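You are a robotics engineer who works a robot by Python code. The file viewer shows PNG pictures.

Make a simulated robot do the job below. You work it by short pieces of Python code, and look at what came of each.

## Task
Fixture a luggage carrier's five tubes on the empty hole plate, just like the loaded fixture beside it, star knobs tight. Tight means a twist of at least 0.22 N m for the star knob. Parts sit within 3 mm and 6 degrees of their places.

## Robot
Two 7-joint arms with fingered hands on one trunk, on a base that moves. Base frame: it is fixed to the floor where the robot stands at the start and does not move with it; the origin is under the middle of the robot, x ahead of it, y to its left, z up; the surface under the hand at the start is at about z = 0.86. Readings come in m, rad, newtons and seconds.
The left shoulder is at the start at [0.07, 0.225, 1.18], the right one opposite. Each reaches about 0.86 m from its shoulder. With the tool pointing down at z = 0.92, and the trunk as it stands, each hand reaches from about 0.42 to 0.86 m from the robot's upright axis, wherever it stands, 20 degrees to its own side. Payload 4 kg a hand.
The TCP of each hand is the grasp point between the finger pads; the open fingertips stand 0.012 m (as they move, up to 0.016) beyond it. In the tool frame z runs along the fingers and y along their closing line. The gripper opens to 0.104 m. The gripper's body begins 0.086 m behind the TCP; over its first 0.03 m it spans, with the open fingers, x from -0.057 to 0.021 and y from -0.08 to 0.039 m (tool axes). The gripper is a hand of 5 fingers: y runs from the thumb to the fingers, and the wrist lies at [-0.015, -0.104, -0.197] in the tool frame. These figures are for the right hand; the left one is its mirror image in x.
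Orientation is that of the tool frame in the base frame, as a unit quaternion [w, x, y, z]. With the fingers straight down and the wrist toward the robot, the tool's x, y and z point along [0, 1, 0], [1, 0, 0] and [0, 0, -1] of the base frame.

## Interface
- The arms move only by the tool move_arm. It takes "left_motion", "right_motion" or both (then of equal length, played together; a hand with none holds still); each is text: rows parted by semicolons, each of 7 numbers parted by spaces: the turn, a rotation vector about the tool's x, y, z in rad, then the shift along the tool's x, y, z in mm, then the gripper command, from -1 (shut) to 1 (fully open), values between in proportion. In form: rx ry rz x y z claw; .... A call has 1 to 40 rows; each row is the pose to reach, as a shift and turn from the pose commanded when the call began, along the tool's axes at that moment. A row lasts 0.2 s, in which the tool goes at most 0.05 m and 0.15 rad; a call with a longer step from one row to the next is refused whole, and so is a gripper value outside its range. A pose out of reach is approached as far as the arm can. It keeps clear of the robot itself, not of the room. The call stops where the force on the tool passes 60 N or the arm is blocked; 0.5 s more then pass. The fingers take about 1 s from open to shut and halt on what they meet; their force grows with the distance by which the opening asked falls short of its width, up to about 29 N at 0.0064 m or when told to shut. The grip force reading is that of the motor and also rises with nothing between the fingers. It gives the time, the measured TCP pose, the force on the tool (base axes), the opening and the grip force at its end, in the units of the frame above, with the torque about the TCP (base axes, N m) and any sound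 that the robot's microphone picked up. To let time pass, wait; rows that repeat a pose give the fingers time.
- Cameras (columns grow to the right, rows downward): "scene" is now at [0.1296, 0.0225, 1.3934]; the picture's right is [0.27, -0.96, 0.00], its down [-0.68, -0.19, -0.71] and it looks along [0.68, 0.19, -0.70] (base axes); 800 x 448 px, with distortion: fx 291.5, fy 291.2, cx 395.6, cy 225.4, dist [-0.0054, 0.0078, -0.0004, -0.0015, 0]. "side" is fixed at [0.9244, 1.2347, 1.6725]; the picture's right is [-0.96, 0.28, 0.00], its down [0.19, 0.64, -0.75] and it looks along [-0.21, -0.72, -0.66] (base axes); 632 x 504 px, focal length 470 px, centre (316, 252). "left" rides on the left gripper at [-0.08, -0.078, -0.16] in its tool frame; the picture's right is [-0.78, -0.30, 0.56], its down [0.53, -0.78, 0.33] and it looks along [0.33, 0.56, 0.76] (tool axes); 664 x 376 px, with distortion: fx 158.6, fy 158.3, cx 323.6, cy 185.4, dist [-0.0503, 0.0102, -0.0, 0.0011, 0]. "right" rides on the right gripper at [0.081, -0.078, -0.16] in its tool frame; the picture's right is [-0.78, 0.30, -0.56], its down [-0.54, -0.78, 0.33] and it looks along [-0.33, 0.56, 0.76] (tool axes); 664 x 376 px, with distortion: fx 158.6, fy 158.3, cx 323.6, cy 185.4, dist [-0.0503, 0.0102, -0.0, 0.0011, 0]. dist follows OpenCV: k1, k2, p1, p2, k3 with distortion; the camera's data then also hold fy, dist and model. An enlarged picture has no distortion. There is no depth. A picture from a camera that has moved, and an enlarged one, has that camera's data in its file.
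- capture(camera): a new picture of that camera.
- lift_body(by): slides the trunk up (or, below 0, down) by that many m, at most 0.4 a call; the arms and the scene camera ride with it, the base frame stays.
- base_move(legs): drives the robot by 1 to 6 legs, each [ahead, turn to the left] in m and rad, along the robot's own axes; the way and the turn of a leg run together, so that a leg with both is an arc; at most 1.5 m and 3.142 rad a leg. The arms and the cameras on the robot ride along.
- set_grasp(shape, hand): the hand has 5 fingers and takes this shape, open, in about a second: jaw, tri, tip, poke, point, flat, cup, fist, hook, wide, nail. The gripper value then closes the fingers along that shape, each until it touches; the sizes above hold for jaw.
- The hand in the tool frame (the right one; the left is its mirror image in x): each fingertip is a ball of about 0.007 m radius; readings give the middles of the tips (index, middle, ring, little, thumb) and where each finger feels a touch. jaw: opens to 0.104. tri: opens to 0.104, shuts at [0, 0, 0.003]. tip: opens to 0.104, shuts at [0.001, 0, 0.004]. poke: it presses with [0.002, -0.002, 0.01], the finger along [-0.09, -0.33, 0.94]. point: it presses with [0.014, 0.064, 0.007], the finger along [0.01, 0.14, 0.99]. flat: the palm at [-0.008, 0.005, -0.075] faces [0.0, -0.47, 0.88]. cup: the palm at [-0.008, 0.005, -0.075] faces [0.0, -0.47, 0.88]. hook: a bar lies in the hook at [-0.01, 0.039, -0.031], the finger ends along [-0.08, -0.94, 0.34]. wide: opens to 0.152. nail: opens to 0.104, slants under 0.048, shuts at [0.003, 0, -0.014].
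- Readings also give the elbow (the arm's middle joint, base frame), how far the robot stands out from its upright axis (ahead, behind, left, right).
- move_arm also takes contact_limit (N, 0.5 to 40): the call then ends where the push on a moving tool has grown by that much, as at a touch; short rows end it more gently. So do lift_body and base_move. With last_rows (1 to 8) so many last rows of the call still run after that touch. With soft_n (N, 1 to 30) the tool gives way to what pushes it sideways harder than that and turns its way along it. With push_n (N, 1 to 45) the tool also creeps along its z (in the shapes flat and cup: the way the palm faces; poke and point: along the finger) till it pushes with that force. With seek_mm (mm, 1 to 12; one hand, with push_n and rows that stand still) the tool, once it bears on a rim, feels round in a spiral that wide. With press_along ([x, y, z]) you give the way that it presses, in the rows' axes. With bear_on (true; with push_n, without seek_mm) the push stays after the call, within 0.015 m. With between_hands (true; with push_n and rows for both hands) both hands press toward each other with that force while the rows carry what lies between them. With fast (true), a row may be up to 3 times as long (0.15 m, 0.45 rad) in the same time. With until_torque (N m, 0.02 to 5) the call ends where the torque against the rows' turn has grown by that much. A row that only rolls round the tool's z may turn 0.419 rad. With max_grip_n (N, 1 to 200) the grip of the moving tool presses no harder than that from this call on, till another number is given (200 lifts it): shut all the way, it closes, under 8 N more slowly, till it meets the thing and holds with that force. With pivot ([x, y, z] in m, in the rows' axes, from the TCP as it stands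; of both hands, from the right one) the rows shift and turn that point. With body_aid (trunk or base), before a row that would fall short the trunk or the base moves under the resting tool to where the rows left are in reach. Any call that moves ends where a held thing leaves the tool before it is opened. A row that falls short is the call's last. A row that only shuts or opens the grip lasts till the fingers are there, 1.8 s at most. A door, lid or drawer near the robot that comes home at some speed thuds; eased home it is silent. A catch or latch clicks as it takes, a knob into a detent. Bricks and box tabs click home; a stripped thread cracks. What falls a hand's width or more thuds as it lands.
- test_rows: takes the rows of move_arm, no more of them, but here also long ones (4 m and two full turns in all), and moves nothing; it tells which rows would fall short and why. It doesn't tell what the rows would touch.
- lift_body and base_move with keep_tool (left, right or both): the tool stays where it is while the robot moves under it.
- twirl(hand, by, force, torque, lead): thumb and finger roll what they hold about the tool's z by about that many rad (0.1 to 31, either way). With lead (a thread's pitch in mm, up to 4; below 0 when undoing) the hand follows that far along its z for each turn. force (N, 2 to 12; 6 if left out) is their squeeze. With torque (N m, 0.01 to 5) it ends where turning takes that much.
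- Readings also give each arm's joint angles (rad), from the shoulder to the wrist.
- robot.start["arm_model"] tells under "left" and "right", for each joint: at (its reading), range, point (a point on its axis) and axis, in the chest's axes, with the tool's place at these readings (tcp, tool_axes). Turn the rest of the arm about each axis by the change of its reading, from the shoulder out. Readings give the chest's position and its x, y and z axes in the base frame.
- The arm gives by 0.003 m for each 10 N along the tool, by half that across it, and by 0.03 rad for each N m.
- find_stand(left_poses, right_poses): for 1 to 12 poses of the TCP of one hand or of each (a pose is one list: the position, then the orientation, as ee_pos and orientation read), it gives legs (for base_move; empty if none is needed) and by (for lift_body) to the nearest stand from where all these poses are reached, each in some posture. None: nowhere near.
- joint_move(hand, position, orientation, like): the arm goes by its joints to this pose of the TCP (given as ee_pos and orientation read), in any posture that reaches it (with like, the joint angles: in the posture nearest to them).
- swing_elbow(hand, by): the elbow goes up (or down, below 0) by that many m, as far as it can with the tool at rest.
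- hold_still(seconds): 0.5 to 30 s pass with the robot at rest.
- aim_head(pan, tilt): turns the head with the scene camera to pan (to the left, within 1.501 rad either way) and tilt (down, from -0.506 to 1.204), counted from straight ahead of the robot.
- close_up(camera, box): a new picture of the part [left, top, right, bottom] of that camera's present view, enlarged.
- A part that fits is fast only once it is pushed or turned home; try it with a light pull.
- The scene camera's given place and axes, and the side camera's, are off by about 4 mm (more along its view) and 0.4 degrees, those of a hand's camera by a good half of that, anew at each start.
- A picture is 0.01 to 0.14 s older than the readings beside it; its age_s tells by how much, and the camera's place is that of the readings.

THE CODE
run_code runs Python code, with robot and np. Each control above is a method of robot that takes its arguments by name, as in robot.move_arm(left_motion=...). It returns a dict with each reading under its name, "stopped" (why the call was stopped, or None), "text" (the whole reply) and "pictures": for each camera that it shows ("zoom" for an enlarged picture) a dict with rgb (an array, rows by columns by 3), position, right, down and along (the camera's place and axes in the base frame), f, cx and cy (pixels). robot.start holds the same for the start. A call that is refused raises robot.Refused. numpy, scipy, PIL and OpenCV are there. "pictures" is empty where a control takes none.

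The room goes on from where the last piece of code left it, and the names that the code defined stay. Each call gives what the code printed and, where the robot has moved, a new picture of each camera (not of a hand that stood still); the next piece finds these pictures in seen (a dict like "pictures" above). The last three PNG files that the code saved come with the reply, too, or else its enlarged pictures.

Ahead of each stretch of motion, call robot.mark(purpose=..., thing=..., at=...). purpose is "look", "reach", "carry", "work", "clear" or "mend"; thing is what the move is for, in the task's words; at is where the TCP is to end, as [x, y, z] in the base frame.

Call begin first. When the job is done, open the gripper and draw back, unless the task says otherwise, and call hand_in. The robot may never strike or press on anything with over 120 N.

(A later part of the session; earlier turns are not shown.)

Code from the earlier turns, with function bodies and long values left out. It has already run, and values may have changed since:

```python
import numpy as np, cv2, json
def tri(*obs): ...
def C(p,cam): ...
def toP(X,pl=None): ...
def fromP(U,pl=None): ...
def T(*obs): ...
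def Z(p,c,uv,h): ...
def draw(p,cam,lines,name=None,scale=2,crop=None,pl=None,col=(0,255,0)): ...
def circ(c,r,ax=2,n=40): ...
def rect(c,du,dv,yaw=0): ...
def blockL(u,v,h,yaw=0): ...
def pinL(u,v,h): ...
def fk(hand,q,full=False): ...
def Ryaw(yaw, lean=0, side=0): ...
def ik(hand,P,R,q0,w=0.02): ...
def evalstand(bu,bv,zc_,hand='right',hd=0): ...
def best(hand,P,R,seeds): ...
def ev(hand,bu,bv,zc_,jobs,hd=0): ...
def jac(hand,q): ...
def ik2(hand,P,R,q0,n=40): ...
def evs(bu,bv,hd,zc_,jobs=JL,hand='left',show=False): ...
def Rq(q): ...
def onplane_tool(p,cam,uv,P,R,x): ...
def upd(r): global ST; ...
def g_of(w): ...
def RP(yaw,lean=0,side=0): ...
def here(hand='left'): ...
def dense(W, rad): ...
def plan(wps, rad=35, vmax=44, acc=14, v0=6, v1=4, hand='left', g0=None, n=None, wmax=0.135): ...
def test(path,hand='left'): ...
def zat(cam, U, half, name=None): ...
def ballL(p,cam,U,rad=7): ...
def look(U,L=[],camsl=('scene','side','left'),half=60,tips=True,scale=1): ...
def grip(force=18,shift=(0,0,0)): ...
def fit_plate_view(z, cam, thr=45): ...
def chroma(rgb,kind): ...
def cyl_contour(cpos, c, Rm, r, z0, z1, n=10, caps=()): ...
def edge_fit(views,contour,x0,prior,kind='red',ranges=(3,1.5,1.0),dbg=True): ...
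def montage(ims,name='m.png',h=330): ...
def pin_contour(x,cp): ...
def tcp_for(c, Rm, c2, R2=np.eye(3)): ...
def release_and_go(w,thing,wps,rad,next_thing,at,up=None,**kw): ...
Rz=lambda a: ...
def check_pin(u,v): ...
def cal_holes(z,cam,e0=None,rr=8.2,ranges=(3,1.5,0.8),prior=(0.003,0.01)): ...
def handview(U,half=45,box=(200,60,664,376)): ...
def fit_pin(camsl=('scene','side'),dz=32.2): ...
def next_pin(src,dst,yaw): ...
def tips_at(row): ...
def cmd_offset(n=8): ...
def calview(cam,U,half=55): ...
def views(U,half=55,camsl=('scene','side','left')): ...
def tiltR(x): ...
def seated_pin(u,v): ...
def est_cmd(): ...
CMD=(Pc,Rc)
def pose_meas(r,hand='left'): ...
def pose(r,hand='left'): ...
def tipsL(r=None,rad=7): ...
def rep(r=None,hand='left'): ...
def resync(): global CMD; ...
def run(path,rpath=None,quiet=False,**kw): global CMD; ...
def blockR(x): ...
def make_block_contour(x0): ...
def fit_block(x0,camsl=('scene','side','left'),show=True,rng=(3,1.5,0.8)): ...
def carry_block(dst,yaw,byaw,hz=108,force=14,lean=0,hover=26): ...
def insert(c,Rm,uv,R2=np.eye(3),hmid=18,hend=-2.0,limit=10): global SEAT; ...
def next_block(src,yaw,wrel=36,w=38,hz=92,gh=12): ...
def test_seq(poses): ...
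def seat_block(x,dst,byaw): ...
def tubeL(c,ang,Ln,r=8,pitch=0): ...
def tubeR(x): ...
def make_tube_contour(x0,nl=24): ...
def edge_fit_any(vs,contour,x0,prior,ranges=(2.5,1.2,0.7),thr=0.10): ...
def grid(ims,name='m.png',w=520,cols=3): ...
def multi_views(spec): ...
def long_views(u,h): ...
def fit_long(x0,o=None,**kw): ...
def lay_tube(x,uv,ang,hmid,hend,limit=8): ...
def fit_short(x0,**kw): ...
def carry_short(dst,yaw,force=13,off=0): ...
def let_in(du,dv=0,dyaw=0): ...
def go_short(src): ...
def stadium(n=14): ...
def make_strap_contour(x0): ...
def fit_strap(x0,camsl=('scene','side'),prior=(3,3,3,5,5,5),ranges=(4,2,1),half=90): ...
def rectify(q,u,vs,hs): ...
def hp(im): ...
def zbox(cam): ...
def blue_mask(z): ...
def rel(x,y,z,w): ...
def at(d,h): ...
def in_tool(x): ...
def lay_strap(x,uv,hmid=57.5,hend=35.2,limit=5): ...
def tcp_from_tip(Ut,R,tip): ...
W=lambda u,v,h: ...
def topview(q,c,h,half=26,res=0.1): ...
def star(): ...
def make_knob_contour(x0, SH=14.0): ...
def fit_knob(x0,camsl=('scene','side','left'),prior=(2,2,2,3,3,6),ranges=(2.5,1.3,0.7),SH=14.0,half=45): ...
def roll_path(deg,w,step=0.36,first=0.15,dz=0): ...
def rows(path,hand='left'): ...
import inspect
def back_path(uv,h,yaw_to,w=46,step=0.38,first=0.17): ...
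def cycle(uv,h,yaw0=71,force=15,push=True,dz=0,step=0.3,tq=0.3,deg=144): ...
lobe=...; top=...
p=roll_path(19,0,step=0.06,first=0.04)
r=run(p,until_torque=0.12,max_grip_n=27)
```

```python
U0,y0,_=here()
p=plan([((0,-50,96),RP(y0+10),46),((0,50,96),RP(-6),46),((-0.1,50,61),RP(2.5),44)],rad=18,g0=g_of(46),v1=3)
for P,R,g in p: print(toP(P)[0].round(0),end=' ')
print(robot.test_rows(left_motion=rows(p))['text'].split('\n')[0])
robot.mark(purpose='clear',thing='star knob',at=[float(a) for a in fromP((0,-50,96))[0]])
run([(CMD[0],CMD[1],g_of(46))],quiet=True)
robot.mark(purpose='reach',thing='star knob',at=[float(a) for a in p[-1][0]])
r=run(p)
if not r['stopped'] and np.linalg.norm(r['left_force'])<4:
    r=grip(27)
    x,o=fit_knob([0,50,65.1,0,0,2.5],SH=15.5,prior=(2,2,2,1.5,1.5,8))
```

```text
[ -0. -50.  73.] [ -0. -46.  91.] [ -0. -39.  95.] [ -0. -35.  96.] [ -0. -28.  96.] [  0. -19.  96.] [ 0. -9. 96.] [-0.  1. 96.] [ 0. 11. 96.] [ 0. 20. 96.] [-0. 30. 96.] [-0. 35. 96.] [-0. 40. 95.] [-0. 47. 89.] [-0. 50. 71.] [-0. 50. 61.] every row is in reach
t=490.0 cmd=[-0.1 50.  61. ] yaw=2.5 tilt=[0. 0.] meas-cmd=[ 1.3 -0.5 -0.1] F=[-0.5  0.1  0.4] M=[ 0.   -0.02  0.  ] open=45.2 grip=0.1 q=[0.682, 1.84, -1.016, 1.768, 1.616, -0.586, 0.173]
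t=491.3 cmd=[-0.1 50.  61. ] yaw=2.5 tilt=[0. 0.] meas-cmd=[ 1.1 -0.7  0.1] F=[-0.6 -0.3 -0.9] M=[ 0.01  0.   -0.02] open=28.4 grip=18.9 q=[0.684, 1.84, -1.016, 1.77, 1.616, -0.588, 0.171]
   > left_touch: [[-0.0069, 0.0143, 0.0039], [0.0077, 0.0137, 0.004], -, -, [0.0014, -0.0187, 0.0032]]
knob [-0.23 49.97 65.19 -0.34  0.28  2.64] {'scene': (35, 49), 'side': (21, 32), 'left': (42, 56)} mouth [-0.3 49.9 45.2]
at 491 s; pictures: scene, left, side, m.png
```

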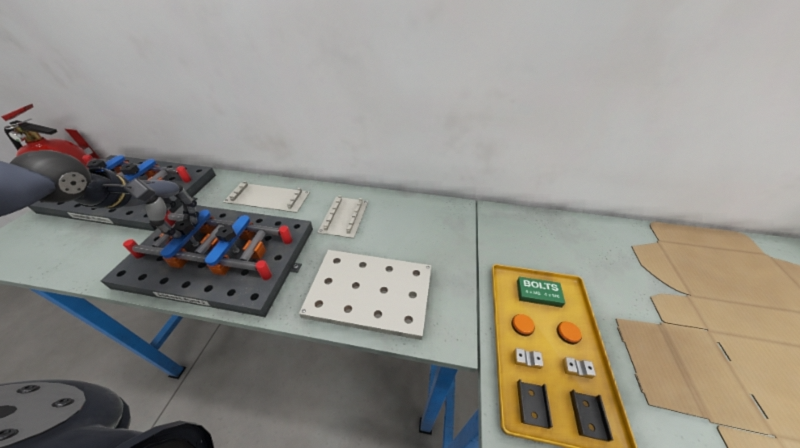

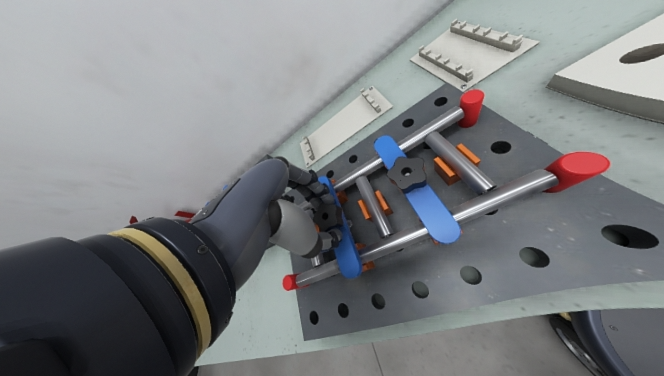

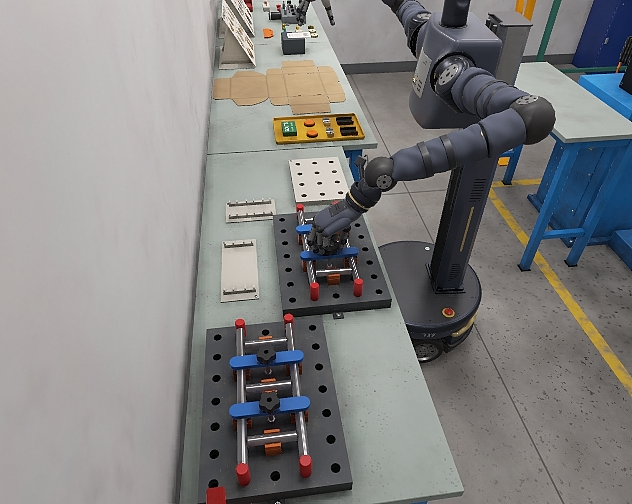

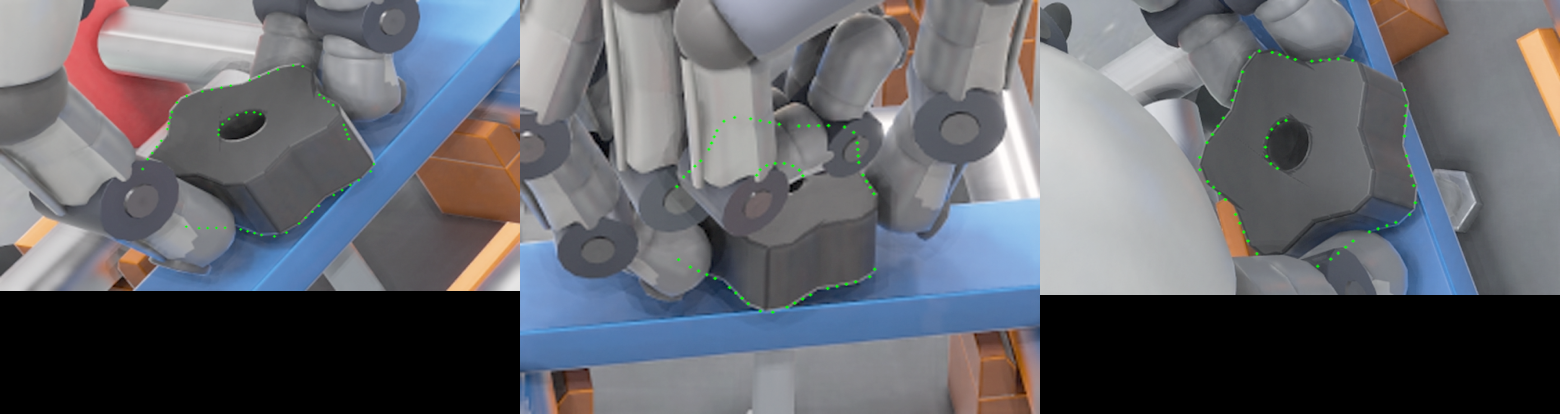

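```python
robot.mark(purpose='work',thing='star knob',at=[float(a) for a in CMD[0]])
r=run(roll_path(45,0,step=0.055,first=0.04),until_torque=0.33,max_grip_n=27)
print(r['stopped'],r['left_moment'])
x,o=fit_knob([0,50,65.1,0,0,min(2.6,here()[1]+12)],SH=15.5,prior=(2,2,2,1.5,1.5,8))
```

```text
t=494.4 cmd=[-0.2 49.6 61.2] yaw=-18.5 tilt=[-0.1  0.1] meas-cmd=[-0.2 -0.4 -0.2] F=[ 0.7 -2.9  0.4] M=[ 0.03 -0.04  0.34] open=21.9 grip=27.3 q=[0.815, 1.787, -1.101, 1.627, 2.044, -0.703, -0.553]
   > left_touch: [[-0.0068, 0.0143, 0.0045], [0.008, 0.0141, 0.0041], -, -, [-0.0001, -0.0174, 0.0033]]
   > stopped in row 8 (left hand): the torque grew by the amount asked; the commanded pose is now the measured one
stopped in row 8 (left hand): the torque grew by the amount asked; the commanded pose is now the measured one [0.02, -0.04, 0.34]
knob [ -0.04  49.91  65.02  -0.22   0.62 -10.14] {'scene': (40, 54), 'side': (34, 44), 'left': (39, 51)} mouth [-0.3 49.8 45. ]
at 494 s; pictures: scene, left, side, m.png
```

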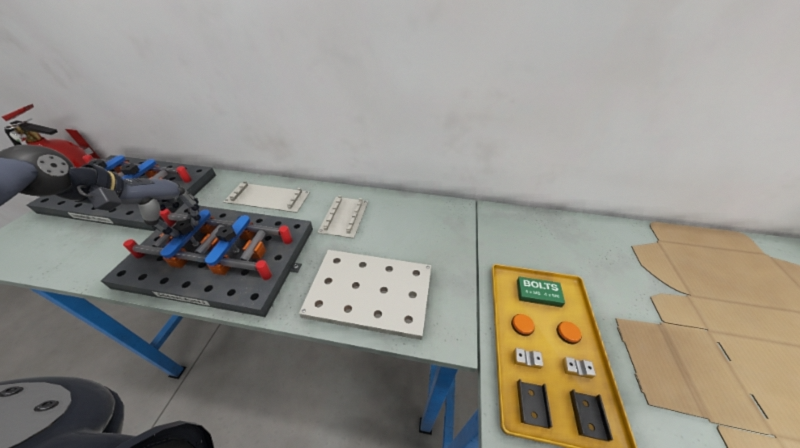

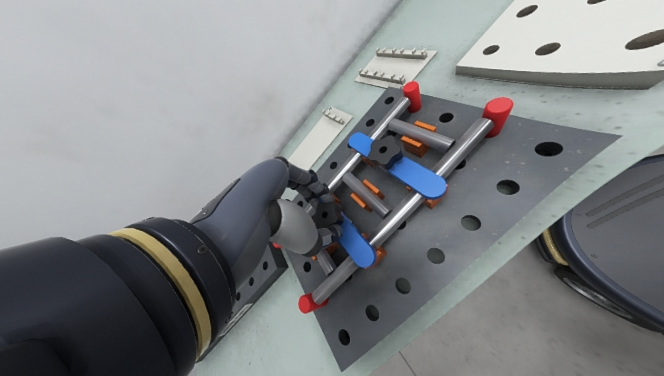

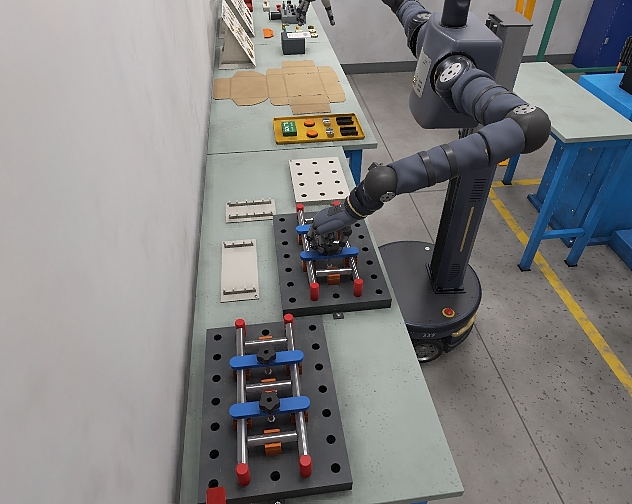

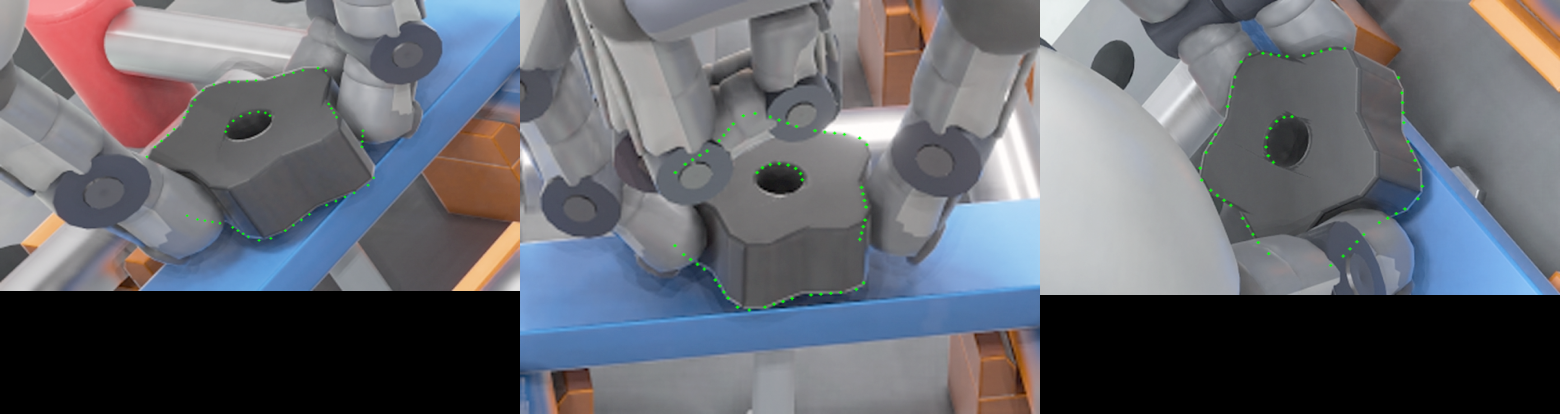

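```python
U0,y0,_=here()
p=plan([((0,50,115),RP(y0),60),((-15,120,220),RP(y0),103)],rad=30,g0=g_of(48),vmax=36,acc=10)
for P,R,g in p: print(toP(P)[0].round(0),round(g,2),end=' ')
t=robot.test_rows(left_motion=rows(p))['text'].split('\n')[0];print(t)
if t.startswith('every row'):
    robot.mark(purpose='clear',thing='star knob',at=[float(a) for a in p[-1][0]])
    r=run([(CMD[0],CMD[1],g_of(48))]+p)
```

```text
[-0. 50. 71.] -0.02 [-0. 50. 91.] 0.05 [ -1.  56. 119.] 0.14 [ -5.  72. 149.] 0.43 [ -9.  91. 177.] 0.65 [-12. 106. 199.] 0.83 [-14. 115. 213.] 0.94 [-15. 120. 220.] 1.0 every row is in reach
t=497.5 cmd=[-15. 120. 220.] yaw=-18.5 tilt=[0. 0.] meas-cmd=[0.1 0.6 0.3] F=[-0.6 -0.3  0.4] M=[-0.03  0.02 -0.03] open=103.1 grip=0.1 q=[0.902, 1.77, -0.695, 1.316, 2.012, -1.276, -0.63]
at 497 s; pictures: scene, left, side
```

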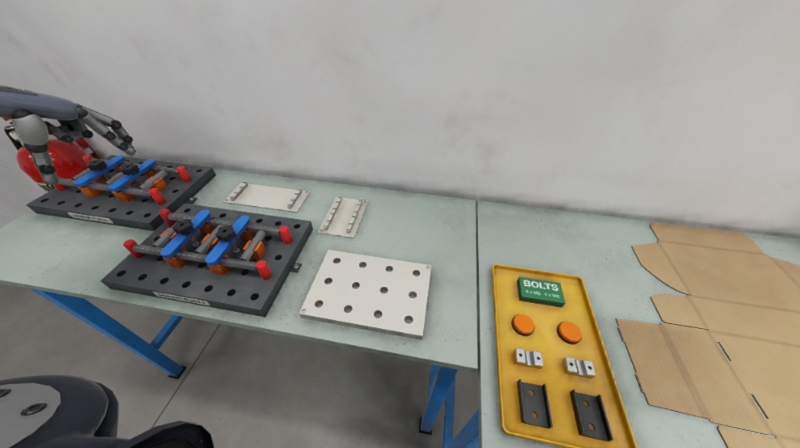

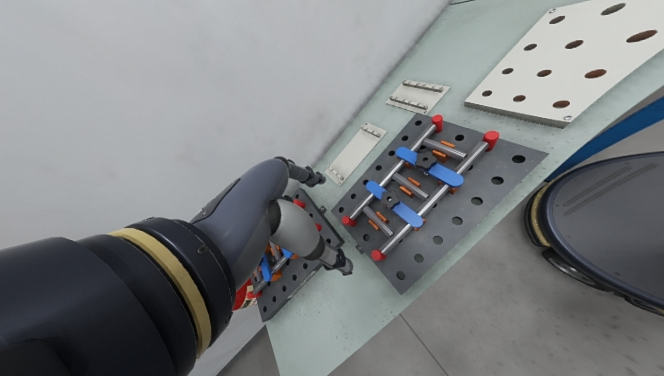

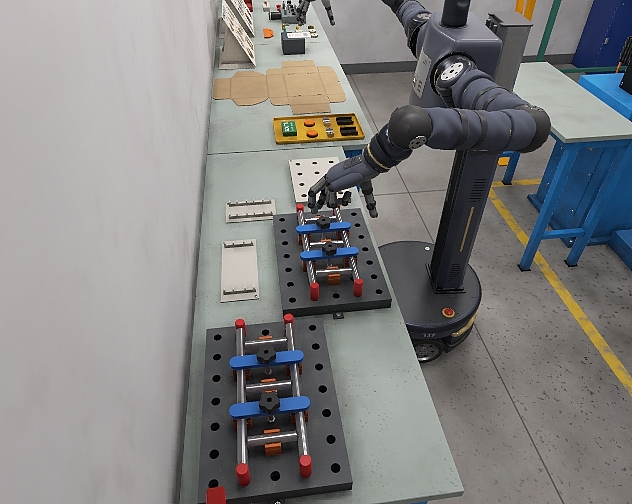

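```python
a=fit_long([-50.3,0.5,27.6,90.4,0,277.5],ranges=(2,1,0.7))
b=fit_long([50,0.5,27.6,90,0,277.5],ranges=(2,1,0.7))
for v in (100,0,-100): s=fit_short([0,v,28,0,0,81.5],ranges=(3,1.5,0.7))
for v in (50,-50):
    c=fit_strap([0,v,35.5,0,0,0],camsl=('scene','side','left'),half=85)
x,o=fit_knob([0,50,65.1,0,0,-10],SH=15.5,prior=(2,2,2,1.5,1.5,8))
x,o=fit_knob([0,-50,65.0,0,0,-79],SH=15.5,prior=(2,2,2,1.5,1.5,8))
from PIL import Image
z1=robot.close_up(camera='side',box=[185,190,405,504])['pictures']['zoom']['rgb']
z2=robot.close_up(camera='scene',box=[20,140,330,325])['pictures']['zoom']['rgb']
z3=robot.close_up(camera='left',box=[325,95,555,300])['pictures']['zoom']['rgb']
Image.fromarray(z1).save('f1.png');Image.fromarray(z2).save('f2.png');Image.fromarray(z3).save('f3.png')
```

```text
tube [-50.42   0.25  27.48  90.5    0.18 277.66] {'scene0': (26, 26), 'scene1': (29, 33), 'left2': (27, 33), 'side3': (17, 21), 'side4': (22, 29), 'left5': (4, 26)} ends [ -49.2 -138.6   27. ] [-51.6 139.1  27.9]
tube [ 49.94   0.48  27.43  90.13   0.04 277.51] {'scene0': (21, 24), 'scene1': (19, 25), 'left2': (9, 31), 'side3': (29, 29), 'side4': (25, 30), 'left5': (0, 19)} ends [  50.3 -138.3   27.3] [ 49.6 139.2  27.5]
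tube [-0.91 99.95 27.62 -1.87  0.01 78.6 ] {'scene0': (31, 40), 'side1': (34, 46), 'left2': (31, 47)} ends [-40.2 101.2  27.6] [38.4 98.7 27.6]
tube [-0.79  0.15 27.56 -1.46  0.04 80.79] {'scene0': (23, 32), 'side1': (45, 52), 'left2': (51, 57)} ends [-41.2   1.2  27.5] [39.6 -0.9 27.6]
tube [   0.39 -100.14   27.63    1.39    0.09   81.1 ] {'scene0': (40, 43), 'side1': (39, 46), 'left2': (39, 58)} ends [ -40.2 -101.1   27.6] [ 40.9 -99.2  27.7]
strap [ 0.35 50.38 35.35 -0.2   0.19  0.18] {'scene': (27, 56), 'side': (47, 56), 'left': (35, 56)}
strap [  0.06 -49.77  35.28  -0.03   0.08  -0.01] {'scene': (25, 56), 'side': (43, 56), 'left': (45, 56)}
knob [ -0.25  49.85  65.19   0.71   0.43 -10.78] {'scene': (37, 53), 'side': (47, 57), 'left': (30, 50)} mouth [-0.4 50.1 45.2]
knob [ -0.22 -50.13  65.04   0.32   0.3  -78.31] {'scene': (49, 57), 'side': (45, 55), 'left': (33, 57)} mouth [ -0.3 -50.   45. ]
at 497 s; pictures: f1.png, f2.png, f3.png
```

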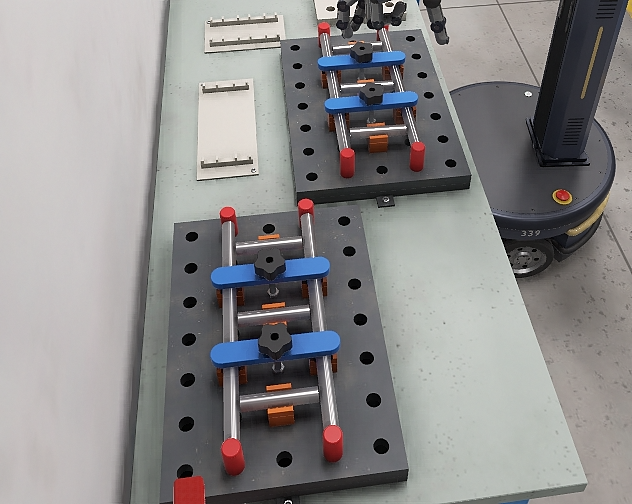

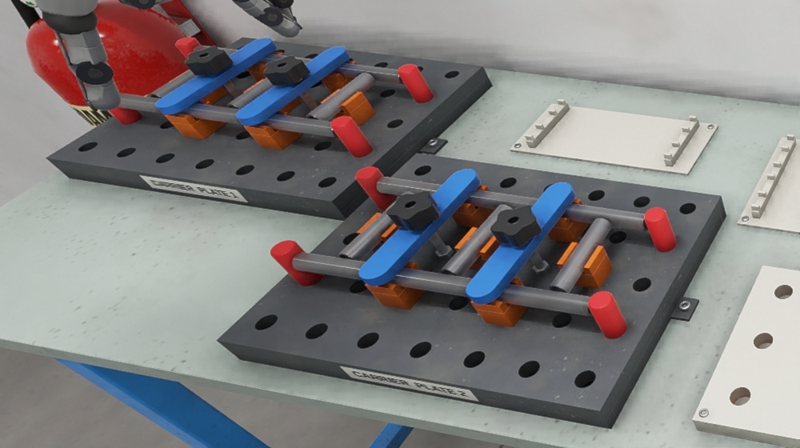

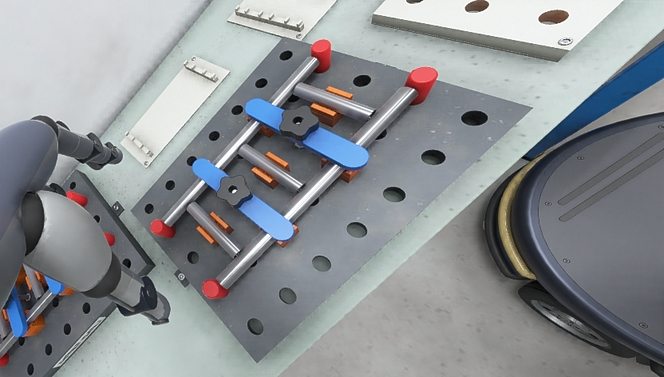

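```python
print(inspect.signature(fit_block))
import io,contextlib
for (u,v) in [(-50,50),(-50,-50),(50,50),(50,-50),(0,100),(0,0),(0,-100)]:
    yaw=90 if u else 0
    try:
        fit_block([u,v,0,0,0,yaw],camsl=('scene','side','left'),show=False)
    except Exception as e: print(u,v,e)
o=look((0,0,20),camsl=('scene','side'),half=175,tips=False)
```

```text
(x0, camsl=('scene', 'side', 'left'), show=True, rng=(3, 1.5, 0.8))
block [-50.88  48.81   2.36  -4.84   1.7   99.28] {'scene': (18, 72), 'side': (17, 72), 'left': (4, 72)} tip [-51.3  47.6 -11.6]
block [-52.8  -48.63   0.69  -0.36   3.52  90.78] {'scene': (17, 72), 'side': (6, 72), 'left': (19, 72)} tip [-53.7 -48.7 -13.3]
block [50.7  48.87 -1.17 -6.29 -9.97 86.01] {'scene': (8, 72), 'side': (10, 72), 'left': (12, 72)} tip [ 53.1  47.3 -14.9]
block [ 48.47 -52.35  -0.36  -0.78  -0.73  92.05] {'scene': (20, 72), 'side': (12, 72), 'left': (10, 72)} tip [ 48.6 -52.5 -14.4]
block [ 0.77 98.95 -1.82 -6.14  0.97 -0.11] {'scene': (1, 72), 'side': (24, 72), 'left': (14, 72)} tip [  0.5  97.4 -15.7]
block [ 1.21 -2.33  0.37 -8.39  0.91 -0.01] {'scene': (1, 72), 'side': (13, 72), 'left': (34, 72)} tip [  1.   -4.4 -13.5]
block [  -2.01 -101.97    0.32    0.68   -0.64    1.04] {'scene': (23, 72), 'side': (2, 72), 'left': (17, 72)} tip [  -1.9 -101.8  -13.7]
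at 497 s; pictures: z1.png, z2.png
```

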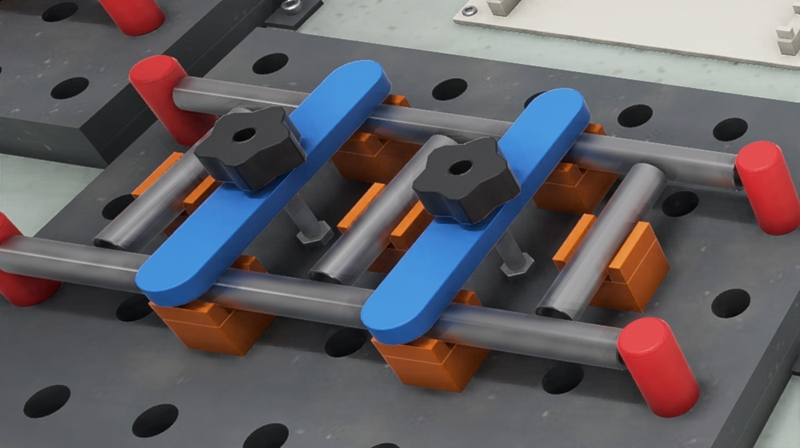

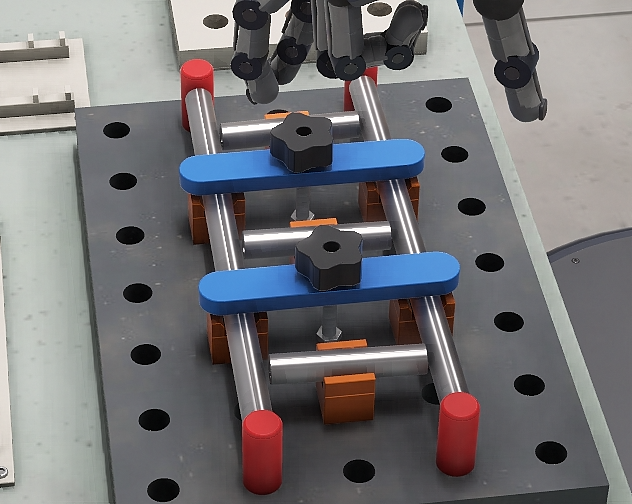

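```python
ims=[]
for (u,v) in [(-50,50),(-50,-50),(50,50),(50,-50)]:
    for c in ('scene','side'):
        z=zat(c,(u,v,12),38)
        im=draw(z,c,blockL(u,v,0,90)[:2],None,scale=1)
        h,w=im.shape[:2];s=min(h,w);im=im[(h-s)//2:(h+s)//2,(w-s)//2:(w+s)//2]
        ims.append(cv2.resize(im,(380,380)))
G=np.vstack([np.hstack(ims[0::2]),np.hstack(ims[1::2])]);Image.fromarray(G).save('blocks.png')
```

```text
at 497 s; pictures: blocks.png
```

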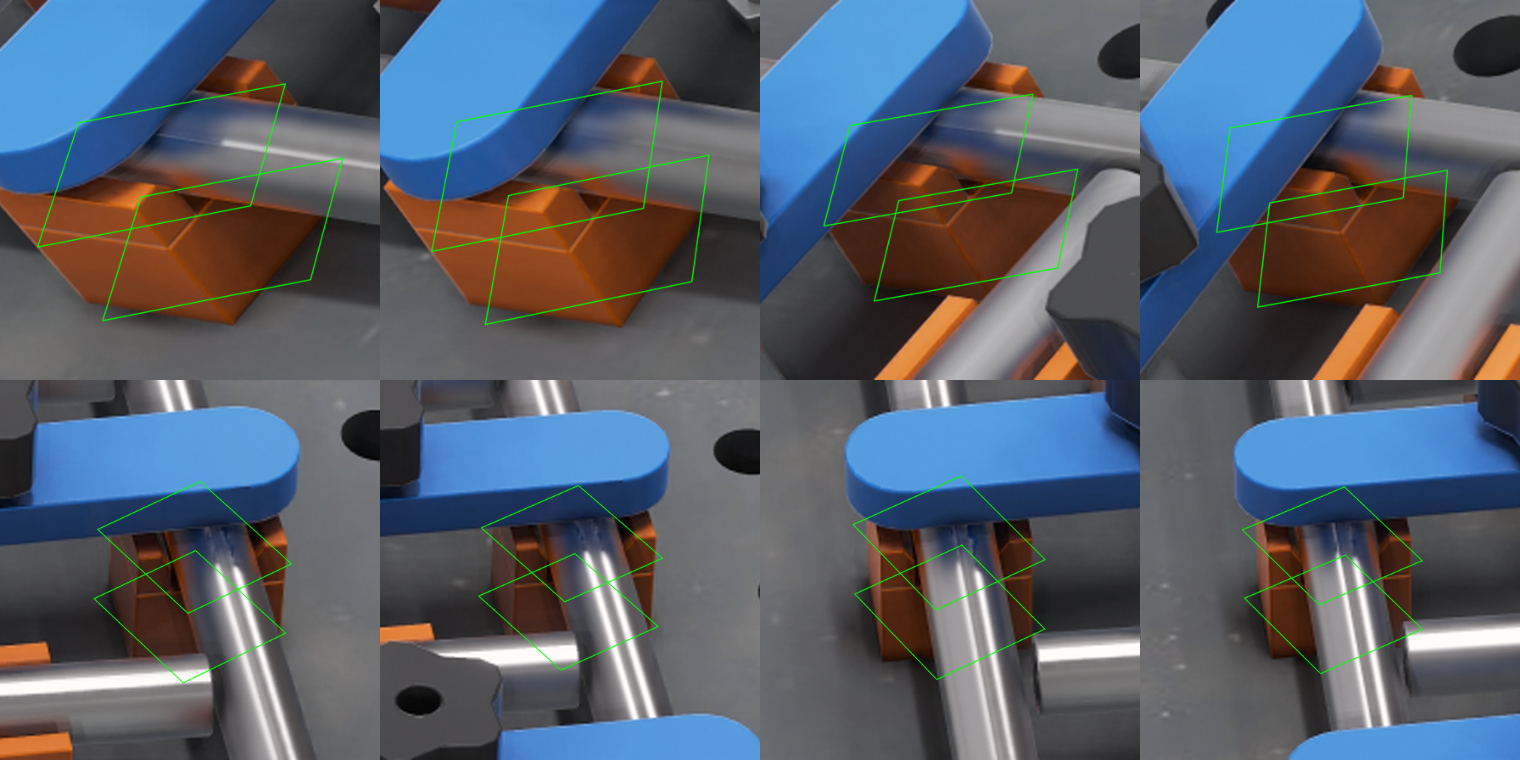

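```python
ims=[]
for (u,v) in [(-50,50),(-50,-50),(50,50),(50,-50)]:
    for c in ('scene','side'):
        z=zat(c,(u,v,12),38)
        im=draw(z,c,blockL(u,v,0,0)[:2],None,scale=1)
        h,w=im.shape[:2];s=min(h,w);im=im[(h-s)//2:(h+s)//2,(w-s)//2:(w+s)//2]
        ims.append(cv2.resize(im,(380,380)))
for (u,v) in [(-50,50),(-50,-50),(50,50),(50,-50),(0,100),(0,0),(0,-100)]:
    fit_block([u,v,0,0,0,0 if u else 90],camsl=('scene','side','left'),show=False,rng=(1.5,1,0.7))
G=np.vstack([np.hstack(ims[0::2]),np.hstack(ims[1::2])]);Image.fromarray(G).save('blocks.png')
```

```text
block [-50.56  49.75   0.28  -0.89  -0.01   0.56] {'scene': (36, 72), 'side': (30, 72), 'left': (29, 72)} tip [-50.6  49.5 -13.7]
block [-50.12 -50.     0.28   0.56  -0.27   0.77] {'scene': (32, 72), 'side': (28, 72), 'left': (15, 72)} tip [-50.1 -49.9 -13.7]
block [50.02 49.61  0.36 -1.08  0.31  0.54] {'scene': (11, 72), 'side': (48, 72), 'left': (17, 72)} tip [ 49.9  49.3 -13.6]
block [ 49.87 -50.28  -0.     0.14  -0.13   0.48] {'scene': (25, 72), 'side': (35, 72), 'left': (7, 72)} tip [ 49.9 -50.2 -14. ]
block [-0.71 99.79 -0.26 -0.18  0.28 90.02] {'scene': (13, 72), 'side': (47, 72), 'left': (36, 72)} tip [ -0.8  99.7 -14.3]
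block [-0.94  0.1   0.05 -0.21 -0.18 90.19] {'scene': (12, 72), 'side': (14, 72), 'left': (52, 72)} tip [ -0.9   0.1 -13.9]
block [ -0.11 -99.9   -0.04  -0.36   0.4   91.46] {'scene': (38, 72), 'side': (9, 72), 'left': (28, 72)} tip [  -0.2 -100.   -14. ]
at 497 s; pictures: blocks.png
```

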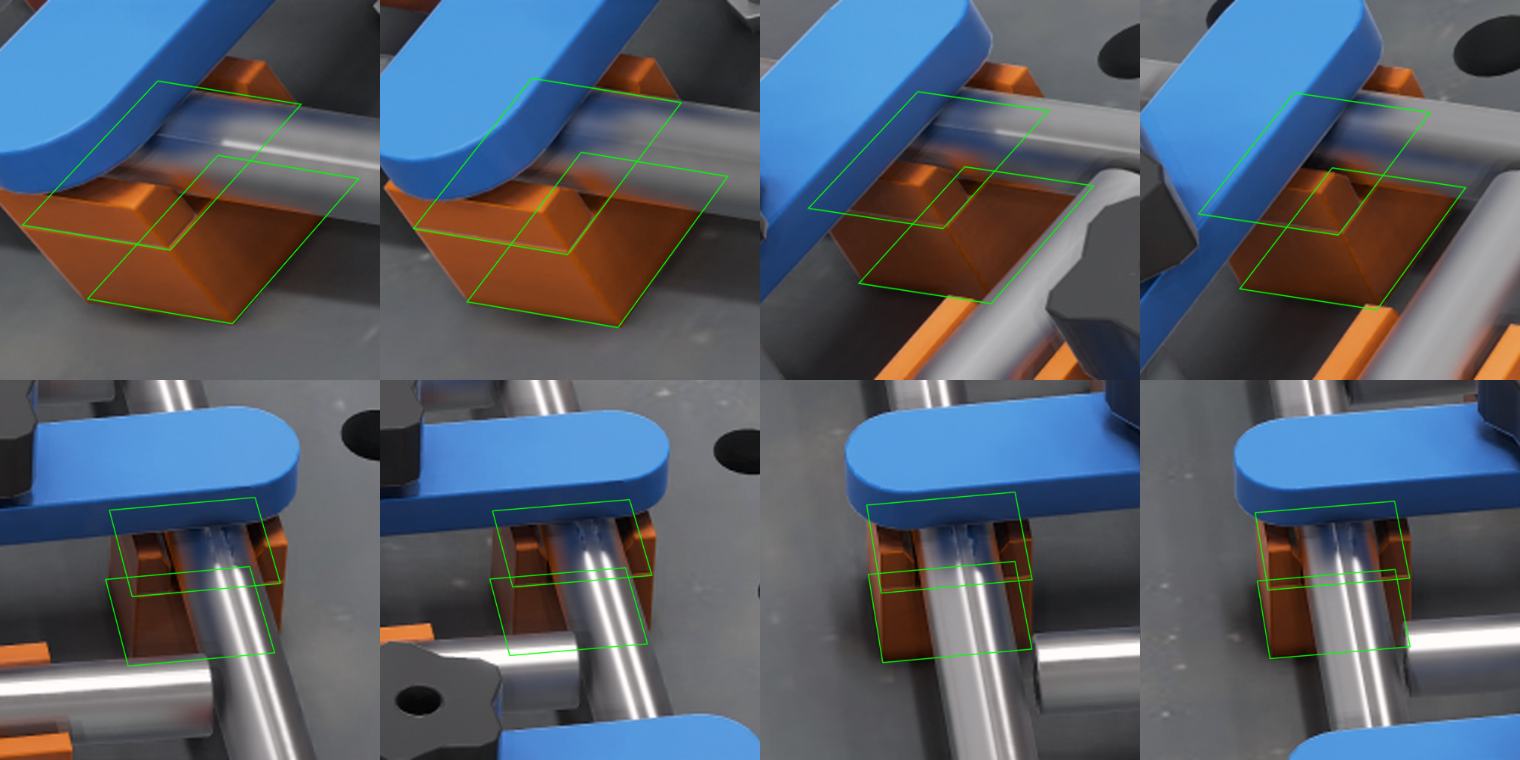

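Request:
hand_in()

```text
Handed in.
```

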